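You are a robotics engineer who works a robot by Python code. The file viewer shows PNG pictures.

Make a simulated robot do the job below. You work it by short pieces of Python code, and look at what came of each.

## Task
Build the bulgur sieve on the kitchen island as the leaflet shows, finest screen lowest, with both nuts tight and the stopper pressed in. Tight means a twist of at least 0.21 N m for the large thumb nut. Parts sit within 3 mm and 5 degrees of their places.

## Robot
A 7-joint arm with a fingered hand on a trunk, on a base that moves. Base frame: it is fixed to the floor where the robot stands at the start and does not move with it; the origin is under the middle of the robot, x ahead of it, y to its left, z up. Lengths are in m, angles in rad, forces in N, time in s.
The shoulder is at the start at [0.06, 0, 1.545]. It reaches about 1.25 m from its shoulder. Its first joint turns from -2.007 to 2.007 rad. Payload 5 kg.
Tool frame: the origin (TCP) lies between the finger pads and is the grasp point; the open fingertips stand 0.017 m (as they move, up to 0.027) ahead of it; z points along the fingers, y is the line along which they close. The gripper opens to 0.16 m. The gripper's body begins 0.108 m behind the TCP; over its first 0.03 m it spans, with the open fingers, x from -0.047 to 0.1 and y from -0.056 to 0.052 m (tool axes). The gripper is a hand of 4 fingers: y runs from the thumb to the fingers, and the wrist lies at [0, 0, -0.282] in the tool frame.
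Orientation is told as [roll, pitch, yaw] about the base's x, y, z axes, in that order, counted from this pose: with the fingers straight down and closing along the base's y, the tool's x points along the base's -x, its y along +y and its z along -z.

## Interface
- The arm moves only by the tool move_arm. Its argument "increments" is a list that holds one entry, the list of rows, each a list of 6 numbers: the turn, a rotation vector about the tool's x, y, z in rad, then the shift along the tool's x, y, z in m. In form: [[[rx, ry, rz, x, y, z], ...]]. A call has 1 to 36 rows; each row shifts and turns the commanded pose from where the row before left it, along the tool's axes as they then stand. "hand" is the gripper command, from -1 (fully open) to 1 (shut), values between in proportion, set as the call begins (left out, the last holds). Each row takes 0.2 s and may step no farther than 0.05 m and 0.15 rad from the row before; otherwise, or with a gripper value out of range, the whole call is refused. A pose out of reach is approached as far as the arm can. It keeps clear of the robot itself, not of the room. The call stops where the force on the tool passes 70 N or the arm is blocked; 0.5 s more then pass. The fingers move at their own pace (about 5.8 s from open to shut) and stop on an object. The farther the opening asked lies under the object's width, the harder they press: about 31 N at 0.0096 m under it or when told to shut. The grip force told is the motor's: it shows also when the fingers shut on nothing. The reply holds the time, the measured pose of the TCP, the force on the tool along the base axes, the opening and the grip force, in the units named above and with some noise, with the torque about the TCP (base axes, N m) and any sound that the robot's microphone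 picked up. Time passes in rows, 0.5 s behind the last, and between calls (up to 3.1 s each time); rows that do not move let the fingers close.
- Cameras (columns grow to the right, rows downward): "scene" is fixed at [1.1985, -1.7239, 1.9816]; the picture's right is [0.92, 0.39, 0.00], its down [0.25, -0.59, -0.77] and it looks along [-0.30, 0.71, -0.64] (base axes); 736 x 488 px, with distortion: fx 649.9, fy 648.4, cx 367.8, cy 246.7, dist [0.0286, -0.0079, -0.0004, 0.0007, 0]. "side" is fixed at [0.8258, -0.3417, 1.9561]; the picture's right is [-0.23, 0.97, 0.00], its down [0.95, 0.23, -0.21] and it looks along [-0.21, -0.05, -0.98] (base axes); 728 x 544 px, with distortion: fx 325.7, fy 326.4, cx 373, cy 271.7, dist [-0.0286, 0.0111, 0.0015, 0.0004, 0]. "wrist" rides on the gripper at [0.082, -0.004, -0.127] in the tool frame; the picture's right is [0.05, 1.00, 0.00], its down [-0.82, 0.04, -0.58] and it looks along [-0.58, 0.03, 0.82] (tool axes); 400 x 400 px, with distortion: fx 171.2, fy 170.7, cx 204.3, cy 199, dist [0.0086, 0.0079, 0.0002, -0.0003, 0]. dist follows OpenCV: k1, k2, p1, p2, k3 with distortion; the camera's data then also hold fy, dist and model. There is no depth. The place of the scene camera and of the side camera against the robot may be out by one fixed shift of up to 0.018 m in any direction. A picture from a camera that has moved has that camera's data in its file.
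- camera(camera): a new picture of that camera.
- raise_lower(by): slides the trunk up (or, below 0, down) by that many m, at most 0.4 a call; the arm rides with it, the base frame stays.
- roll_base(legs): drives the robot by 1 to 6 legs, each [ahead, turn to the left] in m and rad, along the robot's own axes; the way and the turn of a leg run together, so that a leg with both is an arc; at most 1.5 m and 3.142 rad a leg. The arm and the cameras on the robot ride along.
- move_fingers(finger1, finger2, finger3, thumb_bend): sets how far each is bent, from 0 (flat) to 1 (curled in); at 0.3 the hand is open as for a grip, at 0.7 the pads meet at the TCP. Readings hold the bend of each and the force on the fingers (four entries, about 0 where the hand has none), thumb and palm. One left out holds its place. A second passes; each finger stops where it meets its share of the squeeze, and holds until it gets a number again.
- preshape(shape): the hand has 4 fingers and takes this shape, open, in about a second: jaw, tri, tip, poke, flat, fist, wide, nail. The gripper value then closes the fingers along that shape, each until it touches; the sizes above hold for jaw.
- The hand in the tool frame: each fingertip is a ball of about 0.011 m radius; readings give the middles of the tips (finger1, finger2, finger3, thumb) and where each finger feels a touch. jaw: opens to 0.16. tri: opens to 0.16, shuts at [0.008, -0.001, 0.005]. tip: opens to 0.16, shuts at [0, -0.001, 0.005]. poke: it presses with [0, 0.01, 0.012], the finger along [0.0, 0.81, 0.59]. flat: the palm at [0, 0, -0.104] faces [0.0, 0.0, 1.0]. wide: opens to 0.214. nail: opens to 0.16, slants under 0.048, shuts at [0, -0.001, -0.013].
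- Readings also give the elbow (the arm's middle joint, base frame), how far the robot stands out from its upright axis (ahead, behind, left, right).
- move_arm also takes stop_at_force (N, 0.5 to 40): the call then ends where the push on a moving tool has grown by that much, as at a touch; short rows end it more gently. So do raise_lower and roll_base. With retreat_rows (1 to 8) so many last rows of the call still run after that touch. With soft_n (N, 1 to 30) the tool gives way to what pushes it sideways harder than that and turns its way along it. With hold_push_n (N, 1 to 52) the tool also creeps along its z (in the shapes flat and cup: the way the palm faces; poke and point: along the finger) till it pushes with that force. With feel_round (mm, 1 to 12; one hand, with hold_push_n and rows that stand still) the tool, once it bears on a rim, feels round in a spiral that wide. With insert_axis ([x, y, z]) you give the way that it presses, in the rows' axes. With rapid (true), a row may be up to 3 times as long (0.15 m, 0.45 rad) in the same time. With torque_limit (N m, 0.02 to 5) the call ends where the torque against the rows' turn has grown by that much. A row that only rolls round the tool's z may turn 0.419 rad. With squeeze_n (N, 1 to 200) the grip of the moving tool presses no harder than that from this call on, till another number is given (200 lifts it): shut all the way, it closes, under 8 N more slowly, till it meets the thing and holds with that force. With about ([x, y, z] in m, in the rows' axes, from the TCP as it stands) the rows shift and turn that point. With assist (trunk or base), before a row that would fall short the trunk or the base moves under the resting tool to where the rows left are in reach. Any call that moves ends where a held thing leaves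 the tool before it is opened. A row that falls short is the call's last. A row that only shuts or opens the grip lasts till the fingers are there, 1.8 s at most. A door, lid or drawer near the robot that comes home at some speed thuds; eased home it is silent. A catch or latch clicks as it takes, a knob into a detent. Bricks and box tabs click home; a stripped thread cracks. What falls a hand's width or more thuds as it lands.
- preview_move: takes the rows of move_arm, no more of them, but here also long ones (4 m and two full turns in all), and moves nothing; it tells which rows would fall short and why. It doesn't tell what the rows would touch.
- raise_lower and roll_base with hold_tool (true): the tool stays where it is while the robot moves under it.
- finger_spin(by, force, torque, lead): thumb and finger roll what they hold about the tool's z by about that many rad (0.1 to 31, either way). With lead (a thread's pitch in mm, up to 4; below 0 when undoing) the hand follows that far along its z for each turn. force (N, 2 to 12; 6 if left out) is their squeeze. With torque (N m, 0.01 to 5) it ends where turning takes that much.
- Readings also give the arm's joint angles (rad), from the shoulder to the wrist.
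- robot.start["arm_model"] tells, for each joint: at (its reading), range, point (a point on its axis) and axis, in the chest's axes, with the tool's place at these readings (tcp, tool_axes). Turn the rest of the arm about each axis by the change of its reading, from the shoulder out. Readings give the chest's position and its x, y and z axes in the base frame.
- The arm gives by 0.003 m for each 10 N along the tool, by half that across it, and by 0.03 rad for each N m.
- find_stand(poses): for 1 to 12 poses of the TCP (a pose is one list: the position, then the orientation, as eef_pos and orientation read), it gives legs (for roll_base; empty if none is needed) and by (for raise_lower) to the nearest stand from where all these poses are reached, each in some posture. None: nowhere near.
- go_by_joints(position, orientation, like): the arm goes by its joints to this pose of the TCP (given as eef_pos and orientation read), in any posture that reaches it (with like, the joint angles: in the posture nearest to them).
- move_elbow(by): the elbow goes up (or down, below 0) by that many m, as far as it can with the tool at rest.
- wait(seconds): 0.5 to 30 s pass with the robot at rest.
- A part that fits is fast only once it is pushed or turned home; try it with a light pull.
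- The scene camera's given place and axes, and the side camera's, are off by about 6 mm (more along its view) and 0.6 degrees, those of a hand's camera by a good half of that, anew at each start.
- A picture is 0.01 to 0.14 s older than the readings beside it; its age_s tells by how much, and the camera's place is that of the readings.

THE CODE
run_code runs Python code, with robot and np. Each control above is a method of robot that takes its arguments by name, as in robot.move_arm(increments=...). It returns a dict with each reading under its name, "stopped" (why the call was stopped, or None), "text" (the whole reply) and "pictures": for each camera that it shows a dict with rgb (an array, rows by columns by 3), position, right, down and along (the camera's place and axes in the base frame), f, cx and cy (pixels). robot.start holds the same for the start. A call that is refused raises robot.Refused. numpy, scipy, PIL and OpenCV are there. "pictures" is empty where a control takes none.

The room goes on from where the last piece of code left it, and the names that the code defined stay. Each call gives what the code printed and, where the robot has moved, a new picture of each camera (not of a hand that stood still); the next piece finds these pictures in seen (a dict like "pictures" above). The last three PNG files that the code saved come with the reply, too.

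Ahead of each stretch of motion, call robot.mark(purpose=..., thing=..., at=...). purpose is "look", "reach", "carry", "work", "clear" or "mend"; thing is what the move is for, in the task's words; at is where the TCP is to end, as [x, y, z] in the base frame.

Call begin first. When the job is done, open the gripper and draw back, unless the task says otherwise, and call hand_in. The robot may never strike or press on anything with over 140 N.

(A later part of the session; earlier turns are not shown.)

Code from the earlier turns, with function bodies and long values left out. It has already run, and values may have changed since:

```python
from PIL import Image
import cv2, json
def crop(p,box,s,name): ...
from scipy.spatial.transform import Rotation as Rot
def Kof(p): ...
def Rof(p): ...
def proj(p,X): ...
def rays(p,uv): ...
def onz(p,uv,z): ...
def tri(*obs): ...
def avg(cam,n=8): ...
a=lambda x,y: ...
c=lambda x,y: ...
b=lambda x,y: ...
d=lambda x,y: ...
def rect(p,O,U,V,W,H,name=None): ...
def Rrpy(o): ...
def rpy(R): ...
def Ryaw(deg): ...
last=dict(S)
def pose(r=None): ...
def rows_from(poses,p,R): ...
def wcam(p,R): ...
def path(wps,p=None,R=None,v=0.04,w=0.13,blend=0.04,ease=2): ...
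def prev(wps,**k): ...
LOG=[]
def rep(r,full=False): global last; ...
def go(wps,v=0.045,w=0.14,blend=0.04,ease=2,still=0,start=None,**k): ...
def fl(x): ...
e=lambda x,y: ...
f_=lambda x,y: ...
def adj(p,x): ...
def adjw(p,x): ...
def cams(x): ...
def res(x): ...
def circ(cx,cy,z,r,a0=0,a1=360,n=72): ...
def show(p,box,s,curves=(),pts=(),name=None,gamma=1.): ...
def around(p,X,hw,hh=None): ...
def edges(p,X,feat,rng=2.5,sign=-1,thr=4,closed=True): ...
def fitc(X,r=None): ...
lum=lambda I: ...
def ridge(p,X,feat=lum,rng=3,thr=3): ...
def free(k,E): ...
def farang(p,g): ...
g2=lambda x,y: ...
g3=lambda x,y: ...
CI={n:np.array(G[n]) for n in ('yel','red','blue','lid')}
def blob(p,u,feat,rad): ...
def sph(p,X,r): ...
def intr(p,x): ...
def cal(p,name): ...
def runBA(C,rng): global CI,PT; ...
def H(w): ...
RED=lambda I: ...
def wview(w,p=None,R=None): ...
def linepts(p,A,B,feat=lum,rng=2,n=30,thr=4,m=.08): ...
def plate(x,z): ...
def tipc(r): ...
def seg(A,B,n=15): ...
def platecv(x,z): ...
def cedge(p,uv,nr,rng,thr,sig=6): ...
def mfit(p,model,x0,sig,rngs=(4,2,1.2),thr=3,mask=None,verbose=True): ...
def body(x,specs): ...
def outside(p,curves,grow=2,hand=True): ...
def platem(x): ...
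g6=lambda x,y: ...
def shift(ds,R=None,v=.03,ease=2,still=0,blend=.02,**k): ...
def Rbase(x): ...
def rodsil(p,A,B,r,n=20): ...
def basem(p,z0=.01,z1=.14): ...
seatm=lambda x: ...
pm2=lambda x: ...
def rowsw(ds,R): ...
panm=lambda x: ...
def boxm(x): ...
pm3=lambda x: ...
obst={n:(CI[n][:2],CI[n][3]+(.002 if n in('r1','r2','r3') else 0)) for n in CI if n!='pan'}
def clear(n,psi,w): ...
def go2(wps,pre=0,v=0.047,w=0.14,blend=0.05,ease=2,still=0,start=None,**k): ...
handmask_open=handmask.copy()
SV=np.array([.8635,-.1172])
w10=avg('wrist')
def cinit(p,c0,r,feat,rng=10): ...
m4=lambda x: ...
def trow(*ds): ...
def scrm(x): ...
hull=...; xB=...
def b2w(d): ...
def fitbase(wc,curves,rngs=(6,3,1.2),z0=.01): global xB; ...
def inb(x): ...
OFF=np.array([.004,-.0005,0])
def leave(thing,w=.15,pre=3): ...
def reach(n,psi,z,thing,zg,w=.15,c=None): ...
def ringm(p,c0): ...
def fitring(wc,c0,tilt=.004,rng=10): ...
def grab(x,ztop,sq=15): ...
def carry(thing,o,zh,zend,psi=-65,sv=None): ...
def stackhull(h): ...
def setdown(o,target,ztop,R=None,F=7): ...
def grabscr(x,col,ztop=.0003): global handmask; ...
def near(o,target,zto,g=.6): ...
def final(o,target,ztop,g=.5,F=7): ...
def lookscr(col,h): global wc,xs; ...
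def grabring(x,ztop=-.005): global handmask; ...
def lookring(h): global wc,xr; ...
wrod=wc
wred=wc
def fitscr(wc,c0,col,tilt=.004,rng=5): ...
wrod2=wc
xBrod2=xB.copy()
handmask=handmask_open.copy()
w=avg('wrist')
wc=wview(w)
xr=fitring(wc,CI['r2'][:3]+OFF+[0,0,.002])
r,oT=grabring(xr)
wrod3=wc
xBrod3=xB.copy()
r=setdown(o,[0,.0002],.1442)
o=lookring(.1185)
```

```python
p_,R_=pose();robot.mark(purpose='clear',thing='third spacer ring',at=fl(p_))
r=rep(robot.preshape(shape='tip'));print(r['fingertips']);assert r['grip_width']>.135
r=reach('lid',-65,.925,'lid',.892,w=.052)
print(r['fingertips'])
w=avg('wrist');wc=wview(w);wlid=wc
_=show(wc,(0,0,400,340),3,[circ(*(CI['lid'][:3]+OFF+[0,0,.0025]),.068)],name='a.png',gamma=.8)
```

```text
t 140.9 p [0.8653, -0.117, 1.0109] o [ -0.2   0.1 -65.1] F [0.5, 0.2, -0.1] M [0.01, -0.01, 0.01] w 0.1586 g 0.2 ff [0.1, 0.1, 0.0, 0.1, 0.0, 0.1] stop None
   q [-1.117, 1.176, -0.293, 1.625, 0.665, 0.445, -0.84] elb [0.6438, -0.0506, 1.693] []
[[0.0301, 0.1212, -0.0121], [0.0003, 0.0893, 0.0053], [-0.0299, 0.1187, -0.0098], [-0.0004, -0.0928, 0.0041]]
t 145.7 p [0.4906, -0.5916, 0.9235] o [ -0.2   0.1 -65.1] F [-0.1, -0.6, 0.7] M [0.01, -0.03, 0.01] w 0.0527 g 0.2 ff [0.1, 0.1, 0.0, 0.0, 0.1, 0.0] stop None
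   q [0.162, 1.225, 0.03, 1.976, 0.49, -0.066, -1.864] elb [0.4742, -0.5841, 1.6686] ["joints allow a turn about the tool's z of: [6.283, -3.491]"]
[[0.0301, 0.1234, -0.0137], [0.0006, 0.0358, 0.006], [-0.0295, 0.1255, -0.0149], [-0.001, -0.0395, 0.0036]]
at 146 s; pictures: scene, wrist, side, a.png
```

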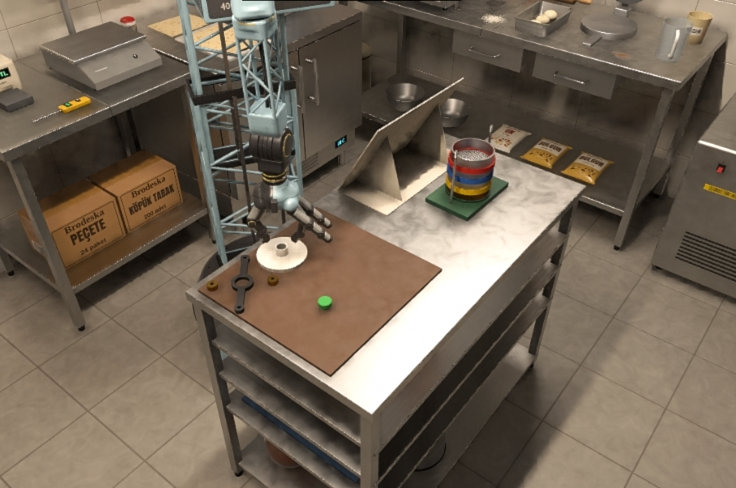

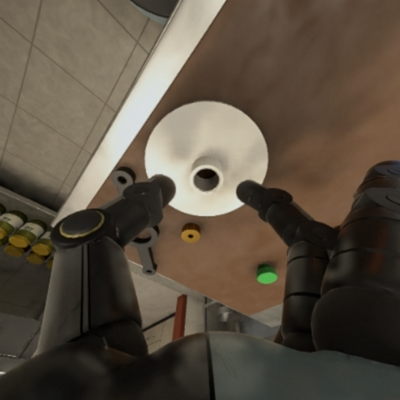

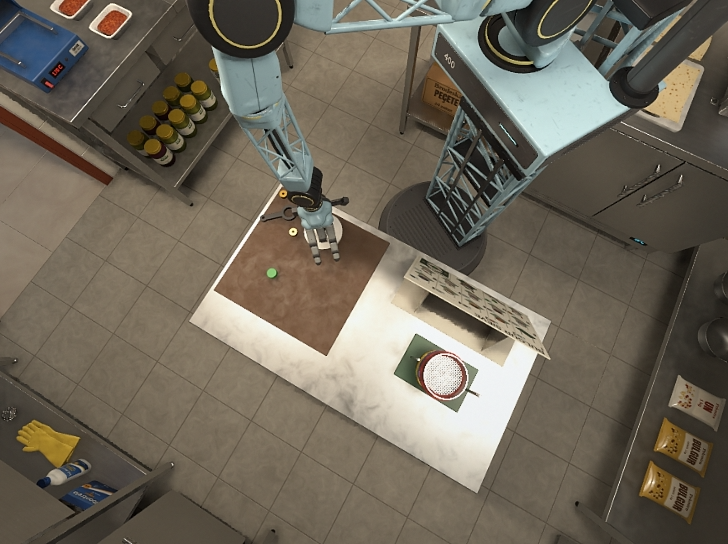

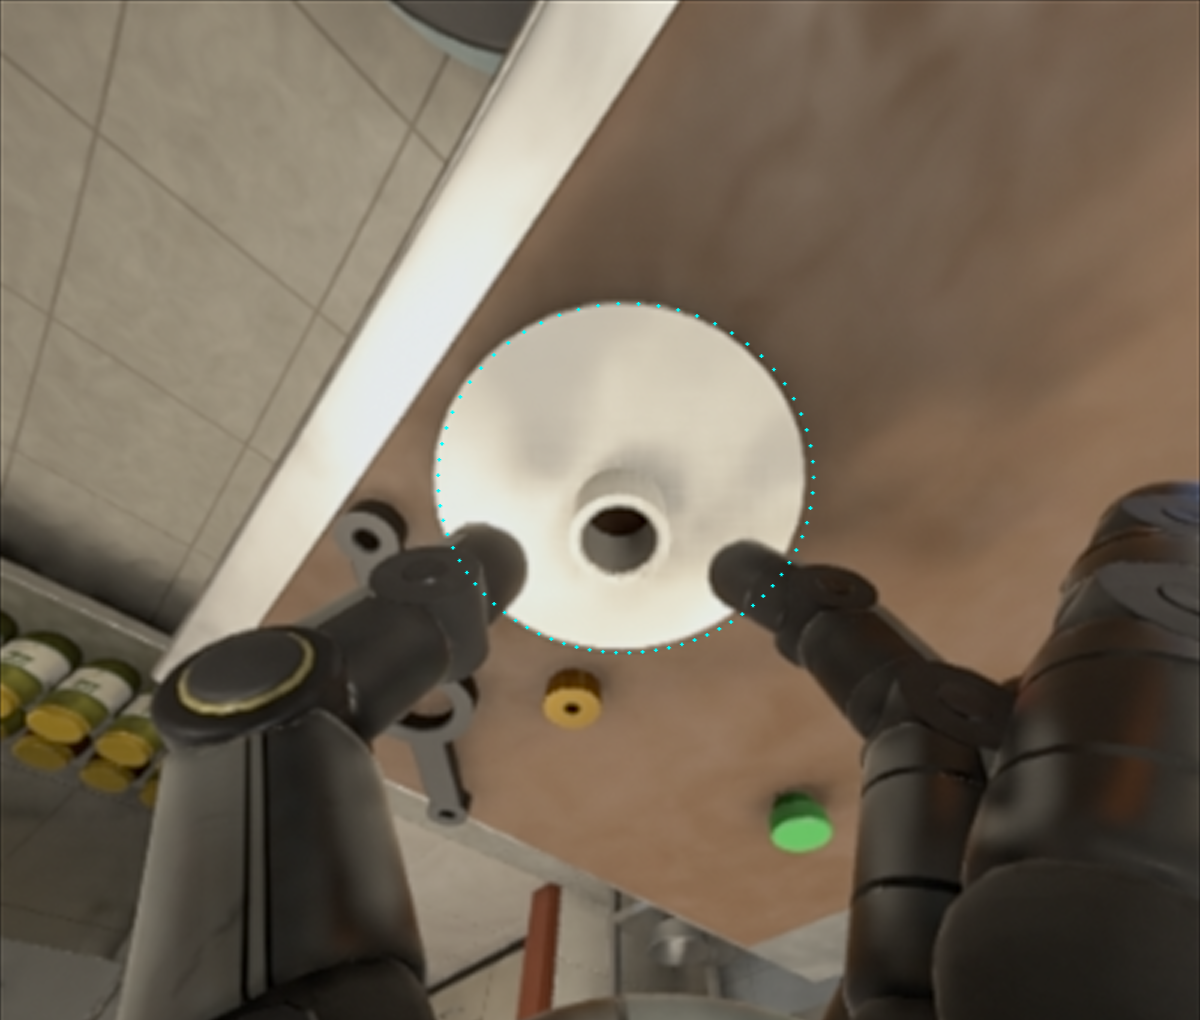

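```python
def darkmask(wc,thr=62,grow=2):
    Y=wc['rgbf'].max(2);m=(Y<thr).astype(np.uint8);m=cv2.morphologyEx(m,cv2.MORPH_OPEN,np.ones((5,5),np.uint8))
    n,lab=cv2.connectedComponents(m);keep=np.isin(lab,[l for l in np.unique(lab[330:]) if l]);return cv2.dilate(keep.astype(np.uint8),np.ones((2*grow+1,)*2,np.uint8))
def tipmask(wc,r=None):
    r=r or last;p_,R_=pose(r);T_=np.array(r['fingertips'])@R_.T+p_;m=np.zeros((400,400),np.uint8)
    for i,rad,ex in[(1,.0115,[[300,255],[345,235],[320,200]]),(3,.014,[[50,225],[100,190],[125,250],[60,255]])]:
        pts=np.vstack([proj(wc,sph(wc,T_[i],rad)),ex]);cv2.fillConvexPoly(m,cv2.convexHull(pts.round().astype(np.int32)),1)
    cv2.fillPoly(m,[np.array([[0,400],[0,360],[35,340],[48,225],[125,240],[152,335],[278,330],[280,240],[340,215],[365,160],[400,155],[400,400]])],1)
    return m
def lidm(x): return body(x,[(.068,0),(x[5],x[6],0,360,30),(x[7],x[6],0,360,30)])
def fitlid(wc,c0,tilt=.004,rngs=(3,1.5,1)):
    global handmask
    handmask=tipmask(wc)
    x,E=mfit(wc,lambda x:body(x,[(.068,0)]),[*c0[:3],0,0],[.005]*3+[tilt,tilt],rngs=(6,3,1.2),mask=outside(wc,[],grow=0),verbose=False)
    x,E=mfit(wc,lidm,[*x,*LD],[.005]*3+[tilt,tilt]+LS,rngs=rngs,mask=outside(wc,[],grow=0))
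    p_,R_=pose();print('in tool',R_.T@(x[:3]-p_));return x
LD=[.013,.024,.016];LS=[.002,.003,.002]
xl=fitlid(wc,CI['lid'][:3]+OFF+[0,0,.002],rngs=(2,1.2,1))
_=show(wc,(130,90,280,230),7,lidm(xl),name='a.png',gamma=1.5)
```

```text
fit [ 0.4902 -0.596   0.8709 -0.0017  0.0046  0.013   0.0231  0.0172] sd [0.05 0.06 0.18 2.55 2.17 0.07 0.31 0.08] n 108 / 132 med px 0.09
in tool [-0.0038 -0.002   0.0526]
at 146 s; pictures: a.png
```

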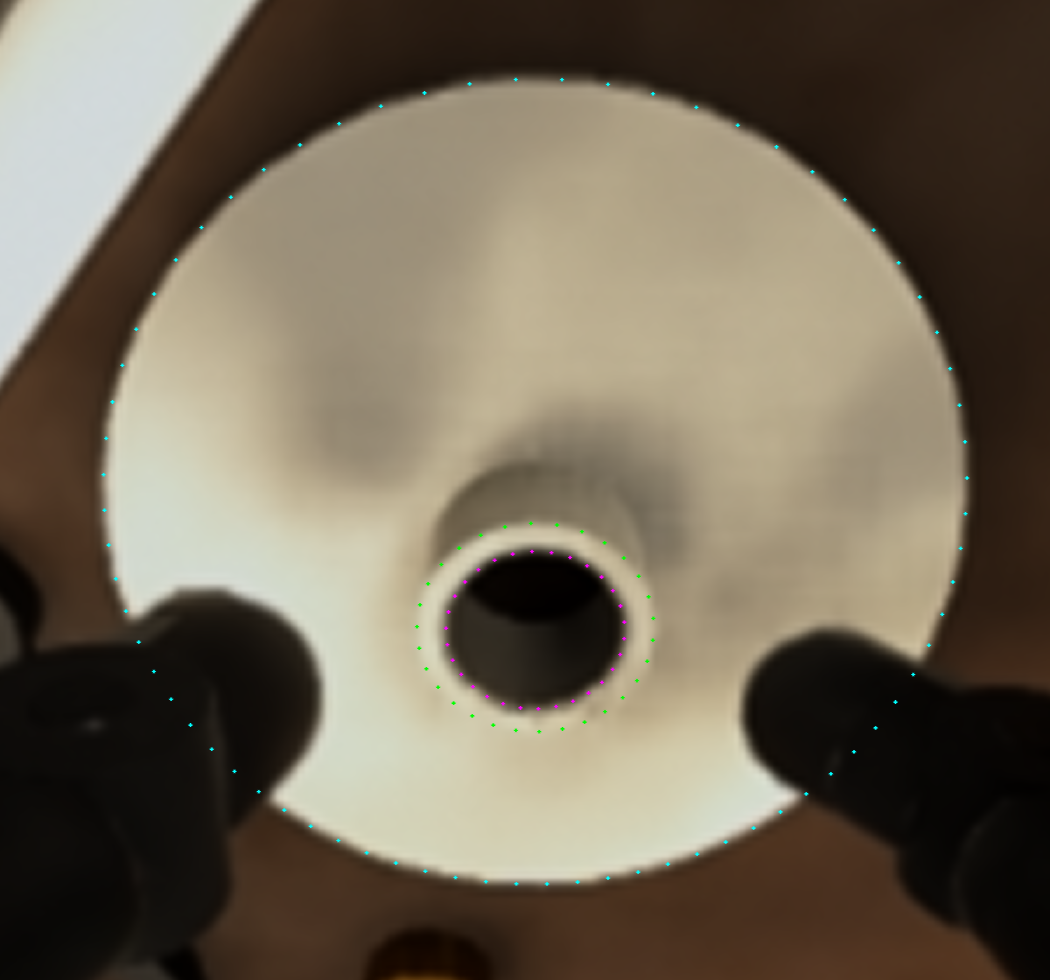

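```python
LD=[.013,.023,.0171];LS=[.0005,.001,.0005]
r=rep(robot.move_arm(increments=[trow([-.003,0,.011],[0,0,.013],[0,0,.007])]))
wc=wview(avg('wrist'));xl=fitlid(wc,xl,rngs=(1.5,1));p_,R_=pose();o=R_.T@(xl[:3]-p_)
assert np.abs(o[:2]).max()<.006 and abs(o[2]-.021)<.004
r=rep(robot.move_arm(increments=[trow([o[0],o[1]+.002,o[2]-.021])+[[0.]*6]*7],hand=1,squeeze_n=15));print(r['fingertips'])
wc=wview(avg('wrist'));xl=fitlid(wc,xl,.02,rngs=(1.5,1));p_,R_=pose();oT=R_.T@(xl[:3]-p_);wlid2=wc
_=show(wc,(80,80,320,300),4.5,lidm(xl),name='a.png')
```

```text
t 146.9 p [0.4935, -0.5938, 0.8929] o [ -0.2   0.1 -65.1] F [-0.4, 0.0, 0.6] M [-0.01, 0.0, 0.02] w 0.0527 g 0.1 ff [0.0, 0.0, 0.1, 0.0, 0.0, 0.0] stop None
   q [0.166, 1.288, 0.033, 1.922, 0.475, -0.075, -1.855] elb [0.4756, -0.5949, 1.6379] ["joints allow a turn about the tool's z of: [6.283, -3.491]"]
fit [ 0.4919 -0.5951  0.8712 -0.0026  0.0041  0.0131  0.023   0.017 ] sd [0.04 0.05 0.14 2.15 1.83 0.06 0.24 0.08] n 103 / 132 med px 0.1
in tool [-0.0006 -0.002   0.0217]
t 150.1 p [0.494, -0.5956, 0.8914] o [ -0.1   0.1 -65.1] F [-0.2, -0.2, -0.1] M [0.0, -0.01, 0.0] w 0.0291 g 14.6 ff [0.0, 13.3, 0.0, 0.0, 13.4, 0.0] stop None
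   q [0.166, 1.29, 0.031, 1.916, 0.473, -0.073, -1.854] elb [0.4746, -0.5928, 1.6369] ['mean force: [-0.28, 0.1, -0.08]', 'touch: [-, [-0.0007, 0.0169, 0.0059], -, [0.0004, -0.0158, 0.0035]]', "joints allow a turn about the tool's z of: [6.283, -3.491]"]
[[0.0299, 0.096, 0.0044], [-0.0001, 0.0238, 0.0056], [-0.03, 0.095, 0.0054], [-0.0009, -0.026, 0.0044]]
fit [ 0.4919 -0.5957  0.871  -0.0044  0.0053  0.0131  0.0232  0.0171] sd [0.05 0.05 0.15 2.7  2.45 0.07 0.27 0.1 ] n 88 / 132 med px 0.1
in tool [ 0.0008 -0.0019  0.0204]
at 150 s; pictures: scene, wrist, side, a.png
```

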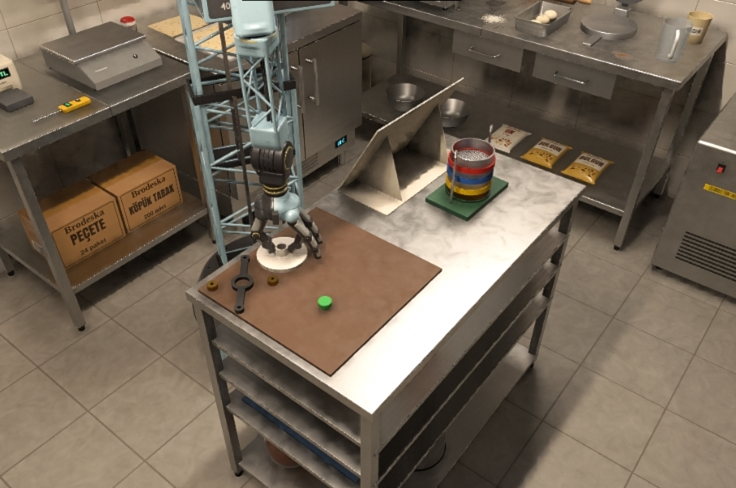

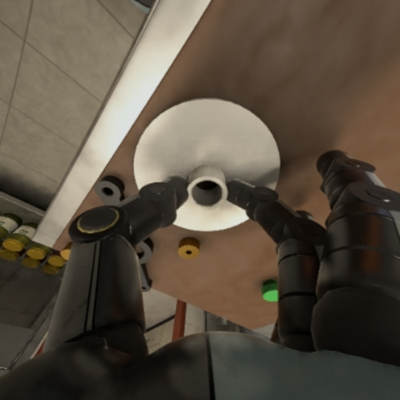

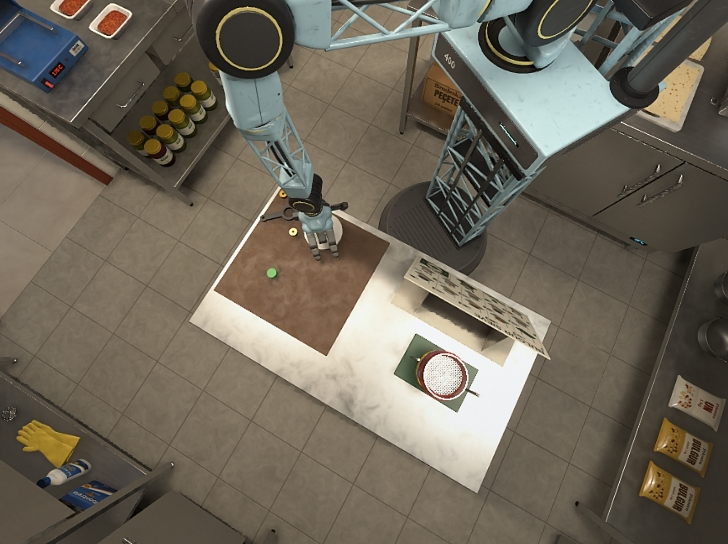

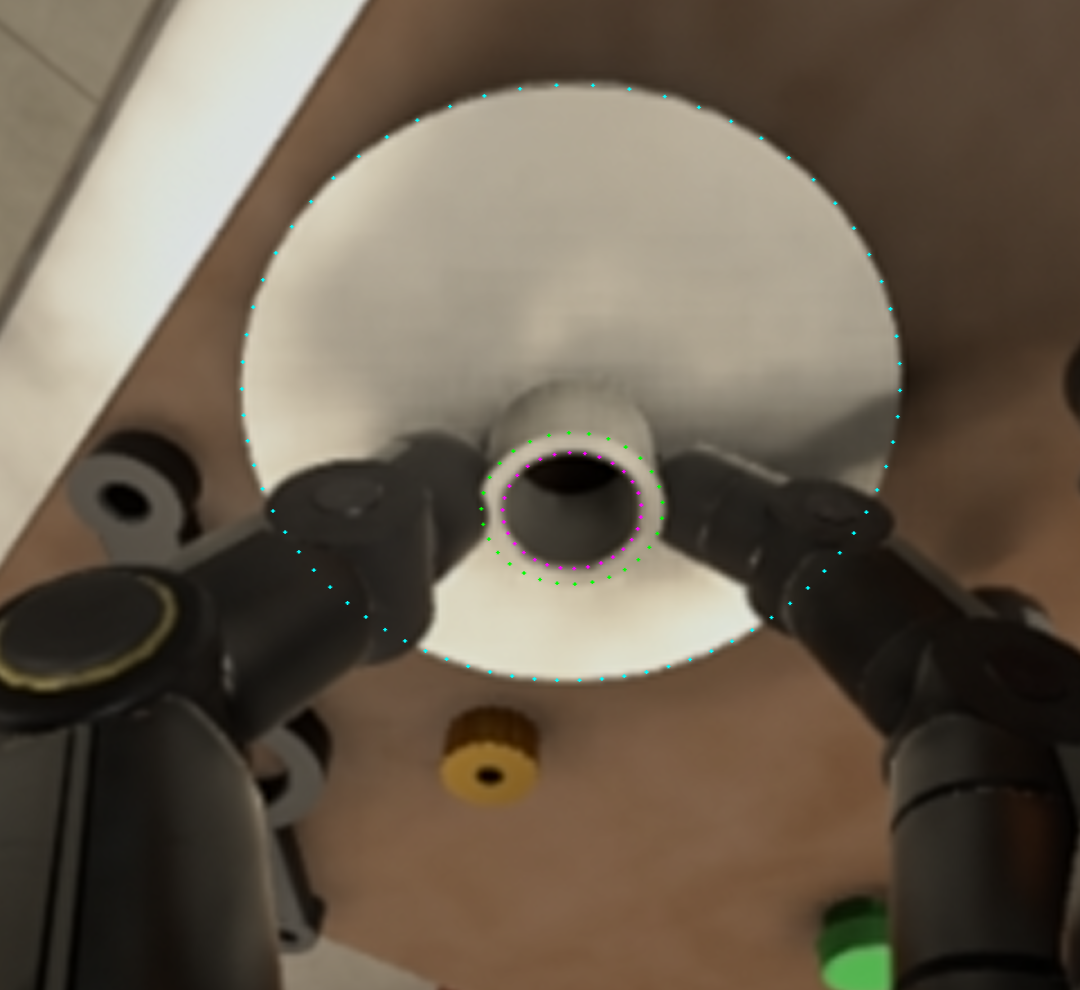

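```python
p_,R_=pose();Rg=Ryaw(-65);t_=np.r_[SV+[-.001,0],0]-Rg@[oT[0],oT[1],0]
robot.mark(purpose='carry',thing='lid',at=[float(t_[0]),float(t_[1]),1.041])
r=go2([(p_+[0,0,.09],Rg),([.825,-.35,1.12],Rg),([t_[0],t_[1],1.125],Rg),([t_[0],t_[1],1.06],Rg)],ease=3,blend=.04,v=.042)
def looklid():
    global wc,xl
    wc=wview(avg('wrist'));p_,R_=pose();xl=fitlid(wc,p_+R_@oT,.05,rngs=(1.5,1));fitbase(wc,hull(xl,.068,.01)+stackhull(.145));return inb(xl)
def basem(p,z0=.01,z1=.17):
    def m(x):
        Rm=Rbase(x);Q=np.array([[i*x[6],j*x[7],0] for i,j in[(-1,1),(-1,-1),(1,-1),(1,1)]])@Rm.T+x[:3]
        o=[seg(Q[i],Q[(i+1)%4],50)[1:-1] for i in range(4)]
        for sg in(-1,1): o+=rodsil(p,x[:3]+Rm@[sg*x[8],0,z0],x[:3]+Rm@[sg*x[8],0,z1],x[9],28)
        return o
    return m
o=looklid()
_=show(wc,(40,0,400,300),3.3,lidm(xl)+[np.vstack(basem(wc)(xB))],name='a.png',gamma=.9)
```

```text
t 155.2 p [0.864, -0.1181, 1.062] o [  0.3  -0.2 -65.1] F [-0.3, -0.2, -0.8] M [0.02, 0.0, 0.01] w 0.029 g 15.0 ff [0.0, 13.3, 0.0, 0.0, 13.4, 0.0] stop None
   q [-1.134, 1.082, -0.318, 1.688, 0.646, 0.471, -0.833] elb [0.6275, -0.0478, 1.7352] ['touch: [-, [-0.0012, 0.017, 0.0056], -, [0.0012, -0.0161, 0.0041]]', "joints allow a turn about the tool's z of: [4.189, -3.491]"]
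fit [ 0.8622 -0.1182  1.0407 -0.0173 -0.0105  0.0131  0.0245  0.017 ] sd [0.05 0.05 0.16 2.87 2.55 0.08 0.29 0.09] n 90 / 132 med px 0.11
in tool [ 0.0007 -0.0018  0.0212]
fit [ 0.8635 -0.1168  0.8709  1.2767 -0.0014 -0.0005  0.1151  0.0749  0.0923  0.0038] sd [0.23 0.18 1.03 1.36 1.46 4.3  0.16 0.19 0.16 0.05] n 126 / 304 med px 0.07
in base [-0.002   0.0006  0.1698] tilt [-0.0159 -0.01  ]
at 155 s; pictures: scene, wrist, side, a.png
```

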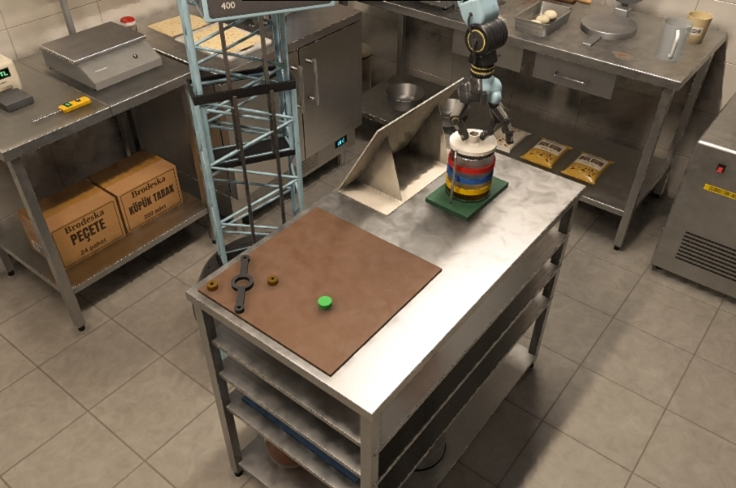

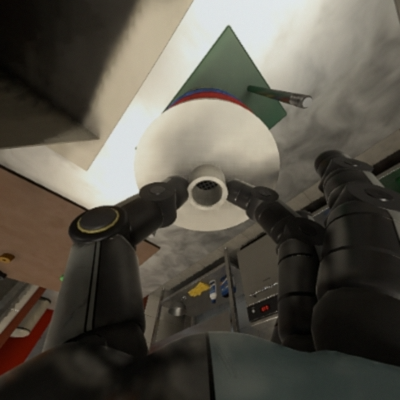

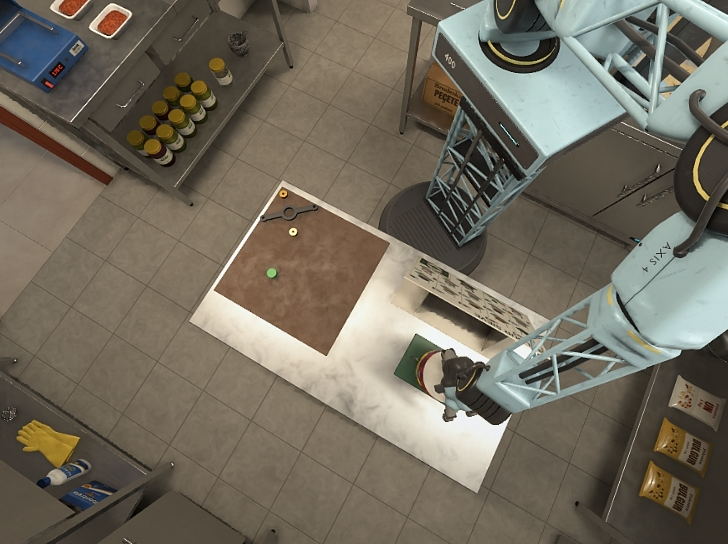

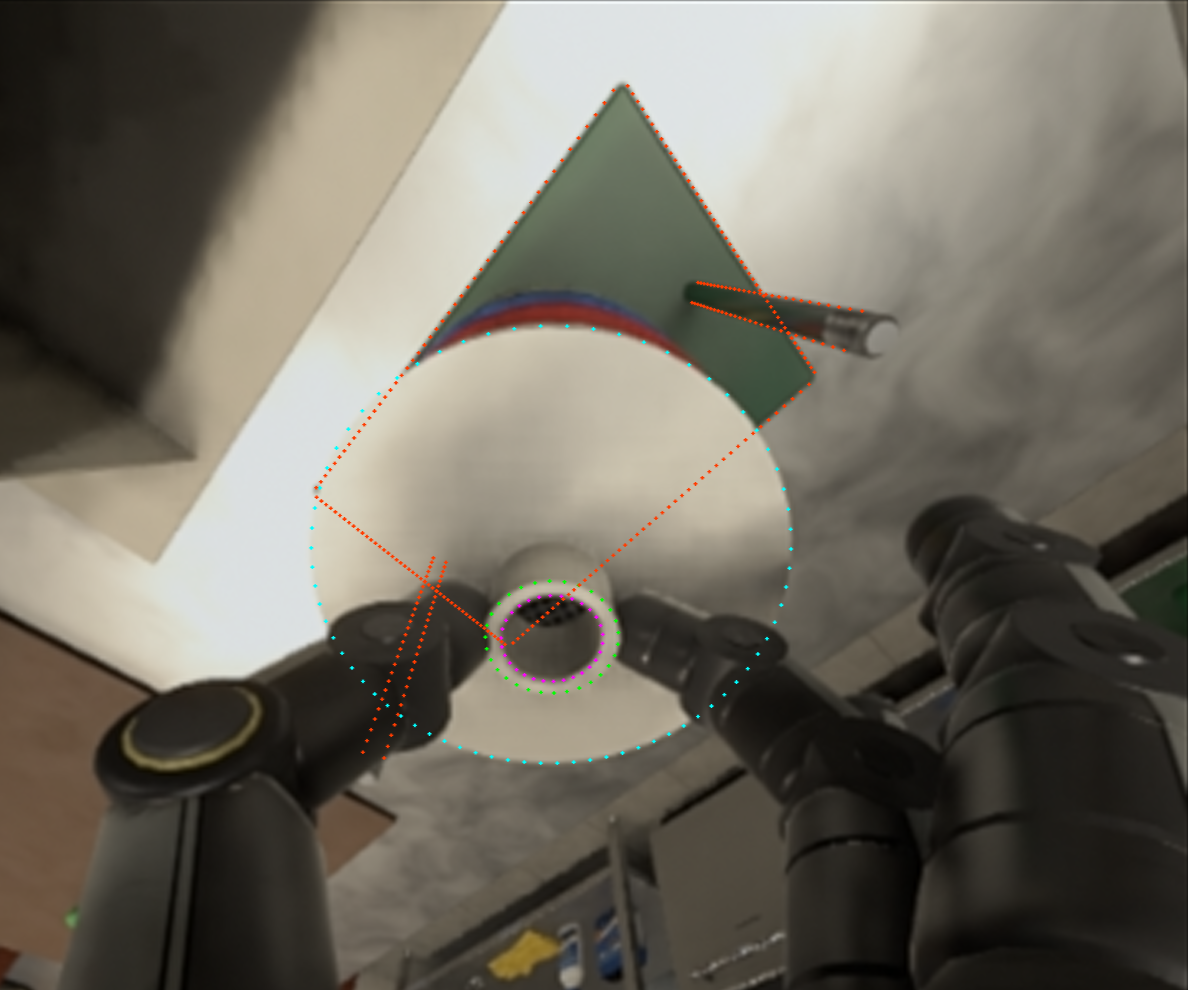

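```python
tg=[-.0006,.0002]
near(o,tg,.1585,g=1);o=looklid()
final(o,tg,.149,g=1);o=looklid()
sc7=cal(avg('scene'),'scene');_=show(sc7,around(sc7,[*SV,.97],45,45),9,gamma=.9,name='b.png')
```

```text
t 156.3 p [0.8639, -0.116, 1.0503] o [  0.3  -0.2 -65.1] F [0.3, -0.1, -1.6] M [0.0, -0.01, -0.01] w 0.029 g 15.0 ff [0.0, 13.4, 0.1, 0.0, 13.3, 0.0] stop None
   q [-1.129, 1.101, -0.307, 1.677, 0.648, 0.461, -0.831] elb [0.6318, -0.0466, 1.7312] ['touch: [-, [-0.001, 0.0172, 0.0059], -, [0.0011, -0.0168, 0.0037]]', "joints allow a turn about the tool's z of: [4.189, -3.491]"]
fit [ 0.8621 -0.1161  1.0291 -0.0154 -0.0102  0.0132  0.0246  0.0171] sd [0.05 0.05 0.16 2.81 2.51 0.08 0.28 0.08] n 92 / 132 med px 0.11
in tool [ 0.0007 -0.0019  0.0212]
fit [ 0.8628 -0.1167  0.8701  1.2759 -0.0017  0.0015  0.1151  0.0749  0.0923  0.0038] sd [0.19 0.17 0.97 1.12 0.86 1.76 0.16 0.19 0.16 0.04] n 127 / 304 med px 0.09
in base [-0.     0.001  0.159] tilt [-0.0137 -0.0117]
t 158.8 p [0.8648, -0.1176, 1.0373] o [  0.3  -0.2 -65.1] F [-0.3, -0.2, 5.2] M [0.02, 0.03, 0.0] w 0.0292 g 14.7 ff [0.0, 14.0, 0.0, 0.0, 14.7, 0.0] stop None
   q [-1.121, 1.124, -0.298, 1.66, 0.648, 0.45, -0.831] elb [0.6397, -0.0525, 1.7182] ['mean force: [-0.51, -0.08, 5.74]', 'touch: [-, [-0.0015, 0.0167, 0.0051], -, [0.0016, -0.016, 0.0046]]', "joints allow a turn about the tool's z of: [4.189, -3.491]"]
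fit [ 0.863  -0.1177  1.017  -0.0081 -0.0029  0.0131  0.0241  0.0171] sd [0.05 0.05 0.16 2.75 2.53 0.08 0.27 0.08] n 89 / 132 med px 0.11
in tool [ 0.0008 -0.0018  0.0203]
fit [ 0.8625 -0.1176  0.8706  1.2762 -0.0021  0.0017  0.1151  0.0749  0.0923  0.0039] sd [0.18 0.17 0.93 0.97 0.8  1.54 0.16 0.19 0.16 0.03] n 129 / 304 med px 0.09
in base [-0.0003 -0.0003  0.1463] tilt [-0.006  -0.0046]
at 159 s; pictures: scene, wrist, side, b.png
```

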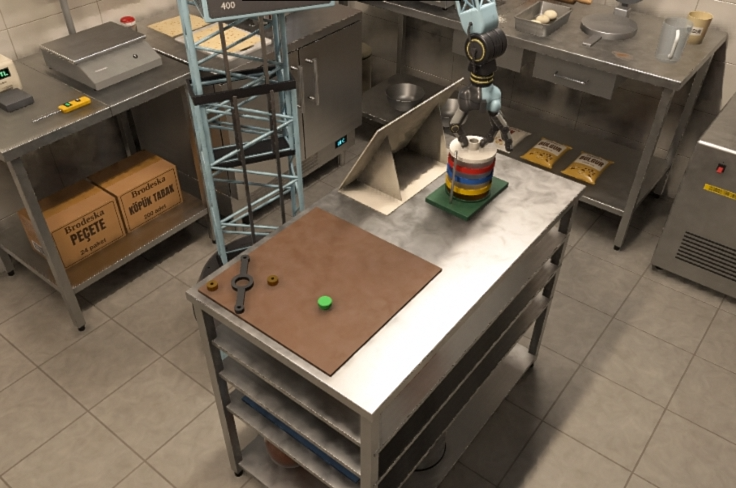

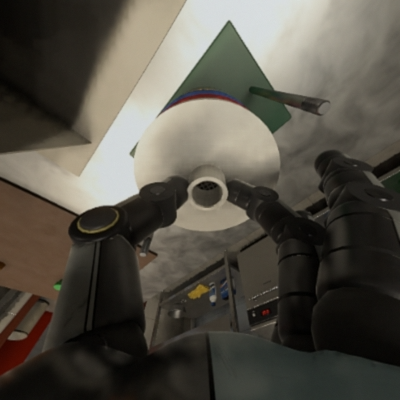

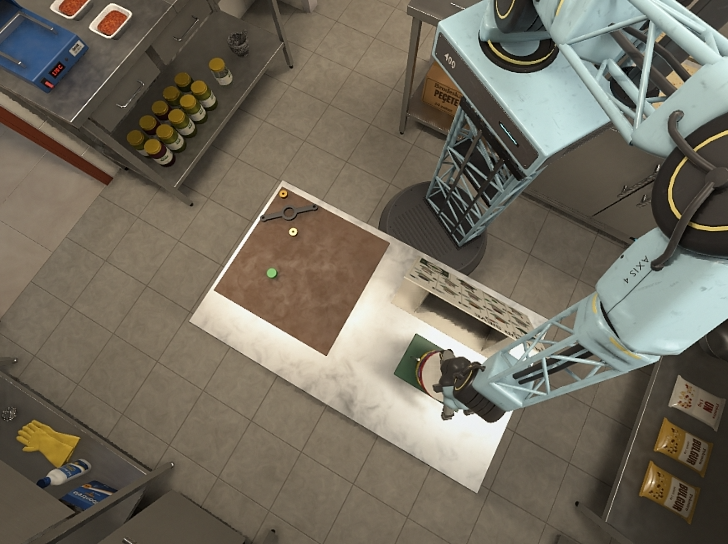

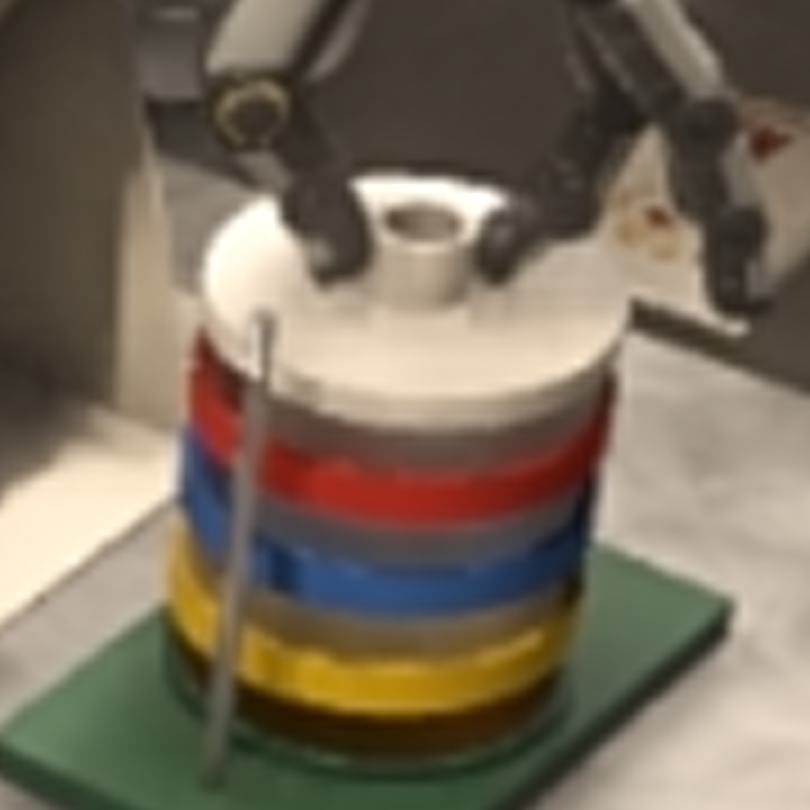

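```python
w10c=wview(w10,*pose([l for l in LOG if abs(l['clock']-34.4)<.06][0]))
def Rb(x): return Rot.from_rotvec([x[4],x[5],0]).as_matrix()@Rot.from_rotvec([0,0,x[3]]).as_matrix()
def bartop(x,D):
    L,ro,ri,re,rh,hw=D;ar=np.degrees(np.arcsin(hw/ro))+6;ae=np.degrees(np.arcsin(min(hw/re,1)))+10
    cs=[circ(0,0,0,ro,ar,180-ar,20),circ(0,0,0,ro,180+ar,360-ar,20),circ(0,0,0,ri,n=36),circ(L,0,0,re,-180+ae,180-ae,20),circ(-L,0,0,re,ae,360-ae,14),circ(L,0,0,rh,n=16),circ(-L,0,0,rh,n=10)]
    cs+=[seg([s*(ro+.003),t*hw,0],[s*(L-re-.002),t*hw,0],14) for s in(1,-1) for t in(1,-1)]
    Rm=Rb(x);return [c_@Rm.T+x[:3] for c_ in cs]
g10=lambda x,y:np.array([90+x/4.5-.5,70+y/4.5-.5])
cb=onz(w10c,g10(224,790),.873)[0];ea=onz(w10c,g10(516,775),.873)[0];print(cb,ea,np.linalg.norm(cb-ea))
th=np.arctan2(*(cb-ea)[1::-1])
def m(x):
    o=bartop(np.r_[x[:4],0,0],[.0923,*x[4:9]]);Rm=Rb(np.r_[x[:4],0,0]);t=x[9]
    return o+[c_@Rm.T+x[:3] for c_ in[circ(0,0,-t,x[4],215,320,16),seg([-.035,-x[8],-t],[-.075,-x[8],-t],16),circ(0,0,-t,x[5],50,125,10)]]
handmask=handmask_open.copy()
x,E=mfit(w10c,m,[*cb,th,.028,.019,.012,.005,.009,.012],[.003,.003,.002,.02,.002,.002,.002,.001,.002,.003],rngs=(2,1.5,1),mask=outside(w10c,[],0));xbar0=x
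i1=show(w10c,(100,215,220,285),9,m(x))
def nutm(p,c0):
    fa=farang(p,c0);return lambda x:body(np.r_[x[:3],0,0],[(x[3],0,0,360,30),(x[4],0,0,360,12),(x[3],-x[5],fa+120,fa+240,14)])
c0=onz(wlid2,[80+489/4.5-.5,80+776/4.5-.5],.877)[0];mn=nutm(wlid2,c0)
xn,E=mfit(wlid2,mn,[*c0,.015,.004,.016],[.003,.003,.0005,.002,.001,.003],rngs=(2,1.2,1))
i2=show(wlid2,(168,225,208,270),9,mn(xn))
c0=onz(wred,[90+424/4.5-.5,60+836/4.5-.5],.884)[0];fa=farang(wred,c0)
ms=lambda x:body(np.r_[x[:3],0,0],[(x[3],0,0,360,30),(x[3],-x[4],fa+110,fa+250,14),(x[5],-x[6],fa+130,fa+230,10)])
xst,E=mfit(wred,ms,[*c0,.017,.010,.012,.023],[.003,.003,.0005,.002,.003,.002,.003],rngs=(2,1.2,1),thr=1.5)
i3=show(wred,(164,218,204,263),9,ms(xst),gamma=.6);i4=show(wlid,(246,252,286,297),9,gamma=.6)
Image.fromarray(np.vstack([i1,np.hstack([i2,i3,i4])])).save('a.png')
# rod top
for w_,xb_ in((wrod2,xBrod2),(wrod3,xBrod3)):
    Rm=Rbase(xb_);print([(h,proj(w_,xb_[:3]+Rm@[.0923,0,h])[0].round(1).tolist()) for h in(.15,.155,.16,.175,.18,.185)])
Rm=Rbase(xBrod2)
i1=show(wrod2,(310,95,390,150),12,[circ(.0923,0,h,.004,n=12)@Rm.T+xBrod2[:3] for h in(.155,.18)]);i2=show(wrod,(320,100,400,155),12)
Image.fromarray(np.vstack([i1,i2])).save('b.png')
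```

```text
[ 0.4547 -0.7308  0.873 ] [ 0.4973 -0.8116  0.873 ] 0.0914216243293817
fit [ 0.4539 -0.73    0.8719  2.0402  0.028   0.0181  0.0118  0.0043  0.009   0.0103] sd [0.47 0.09 0.37 1.82 0.11 0.11 0.2  0.18 0.11 0.14] n 159 / 234 med px 0.19
fit [ 0.5186 -0.6943  0.877   0.0134  0.0035  0.0136] sd [0.25 0.6  0.49 0.1  0.14 0.22] n 56 / 56 med px 0.1
fit [ 0.6777 -0.723   0.884   0.0167  0.0146  0.0126  0.0192] sd [0.39 0.49 0.49 0.11 0.29 1.02 1.19] n 48 / 54 med px 0.11
[(0.15, [322.4, 115.2]), (0.155, [327.6, 116.7]), (0.16, [333.4, 118.5]), (0.175, [354.6, 124.7]), (0.18, [363.4, 127.2]), (0.185, [373.3, 130.0])]
[(0.15, [305.6, 105.6]), (0.155, [309.4, 106.7]), (0.16, [313.4, 107.8]), (0.175, [328.0, 111.6]), (0.18, [333.7, 113.2]), (0.185, [340.1, 114.8])]
at 159 s; pictures: a.png, b.png
```

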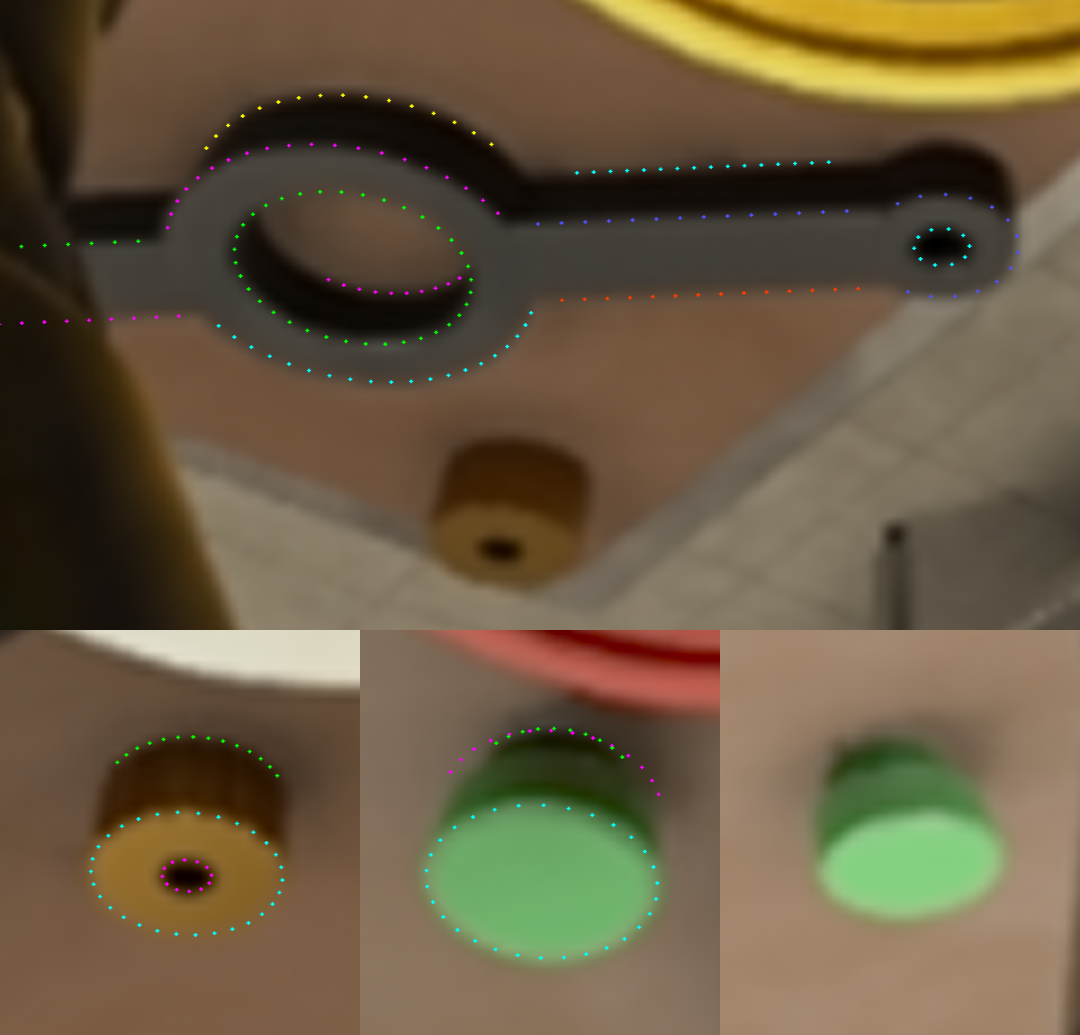

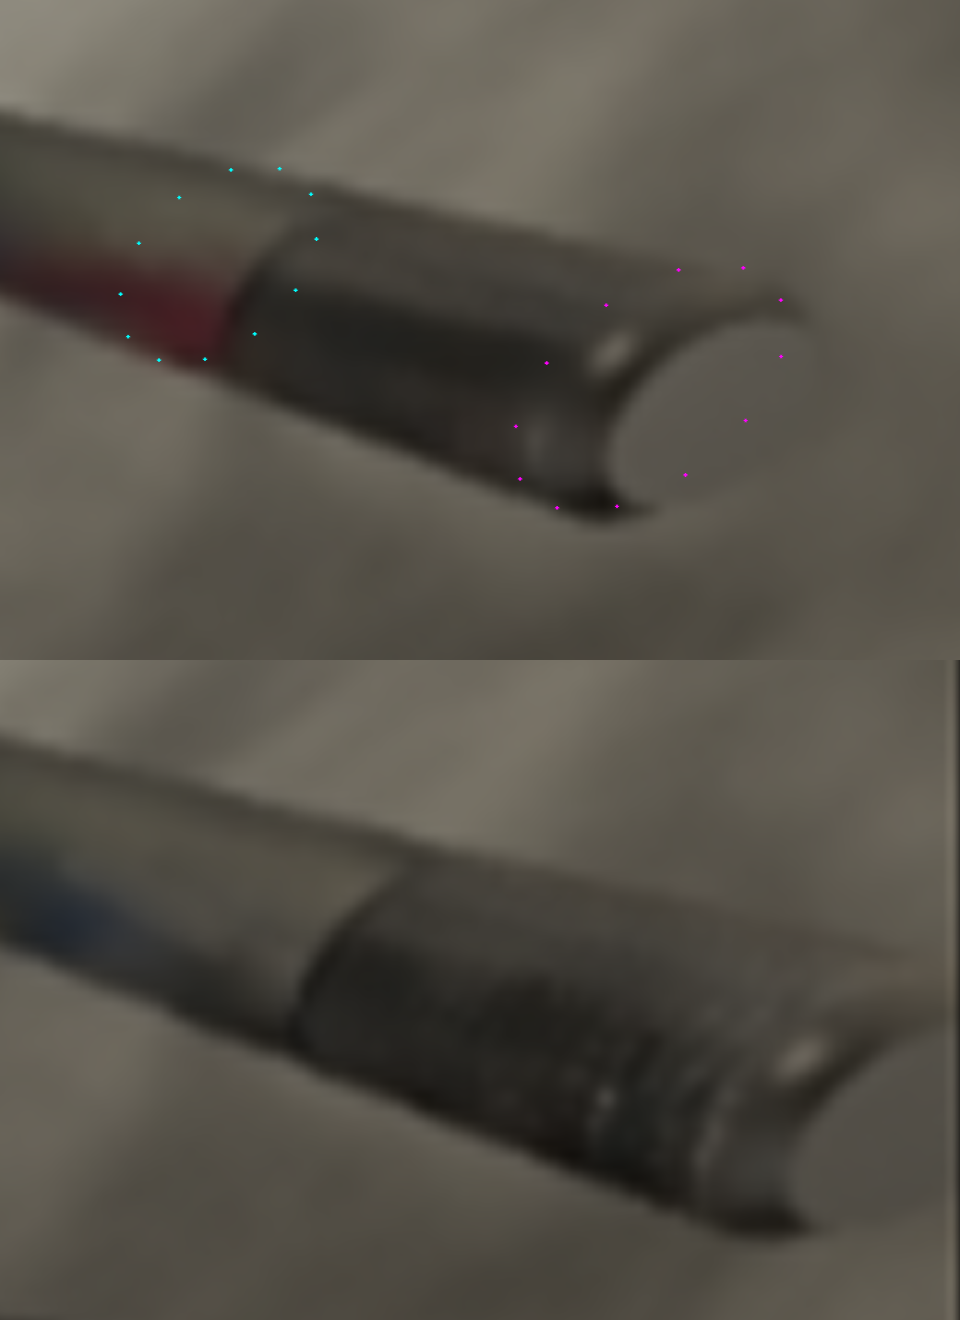

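```python
p_,R_=pose();robot.mark(purpose='clear',thing='lid',at=fl(p_))
r=rep(robot.preshape(shape='jaw'));assert r['grip_width']>.05
r=reach(None,-63.3,.905,'clamp bar',.878,w=.076,c=[.451,-.733,.872]);print(r['fingertips'])
wc=wview(avg('wrist'));wbar=wc
DB=[.0923,.028,.0183,.012,.0047,.009]
_=show(wc,(80,0,330,300),4,[np.vstack(bartop(np.r_[.451,-.733,.872,2.037,0,0],DB))],name='a.png',gamma=.7)
```

```text
t 159.7 p [0.8653, -0.1177, 1.0338] o [  0.   -0.1 -65.2] F [-0.5, 0.0, -0.5] M [0.01, 0.06, -0.01] w 0.1595 g 0.0 ff [0.1, 0.0, 0.0, 0.0, 0.0, 0.1] stop None
   q [-1.119, 1.129, -0.295, 1.66, 0.648, 0.449, -0.833] elb [0.6359, -0.0524, 1.7117] []
t 164.9 p [0.4531, -0.7324, 0.9052] o [  0.    0.1 -63.4] F [-1.0, -0.4, -0.3] M [-0.01, -0.02, -0.03] w 0.0762 g 0.1 ff [0.1, 0.0, 0.1, 0.1, 0.0, 0.0] stop None
   q [0.29, 1.292, -0.047, 1.707, 0.311, 0.152, -1.866] elb [0.4218, -0.628, 1.637] ["joints allow a turn about the tool's z of: [5.585, -2.443]"]
[[0.0298, 0.0487, 0.0055], [-0.0001, 0.0482, 0.0056], [-0.03, 0.048, 0.0063], [-0.0012, -0.0512, 0.0044]]
at 165 s; pictures: scene, wrist, side, a.png
```

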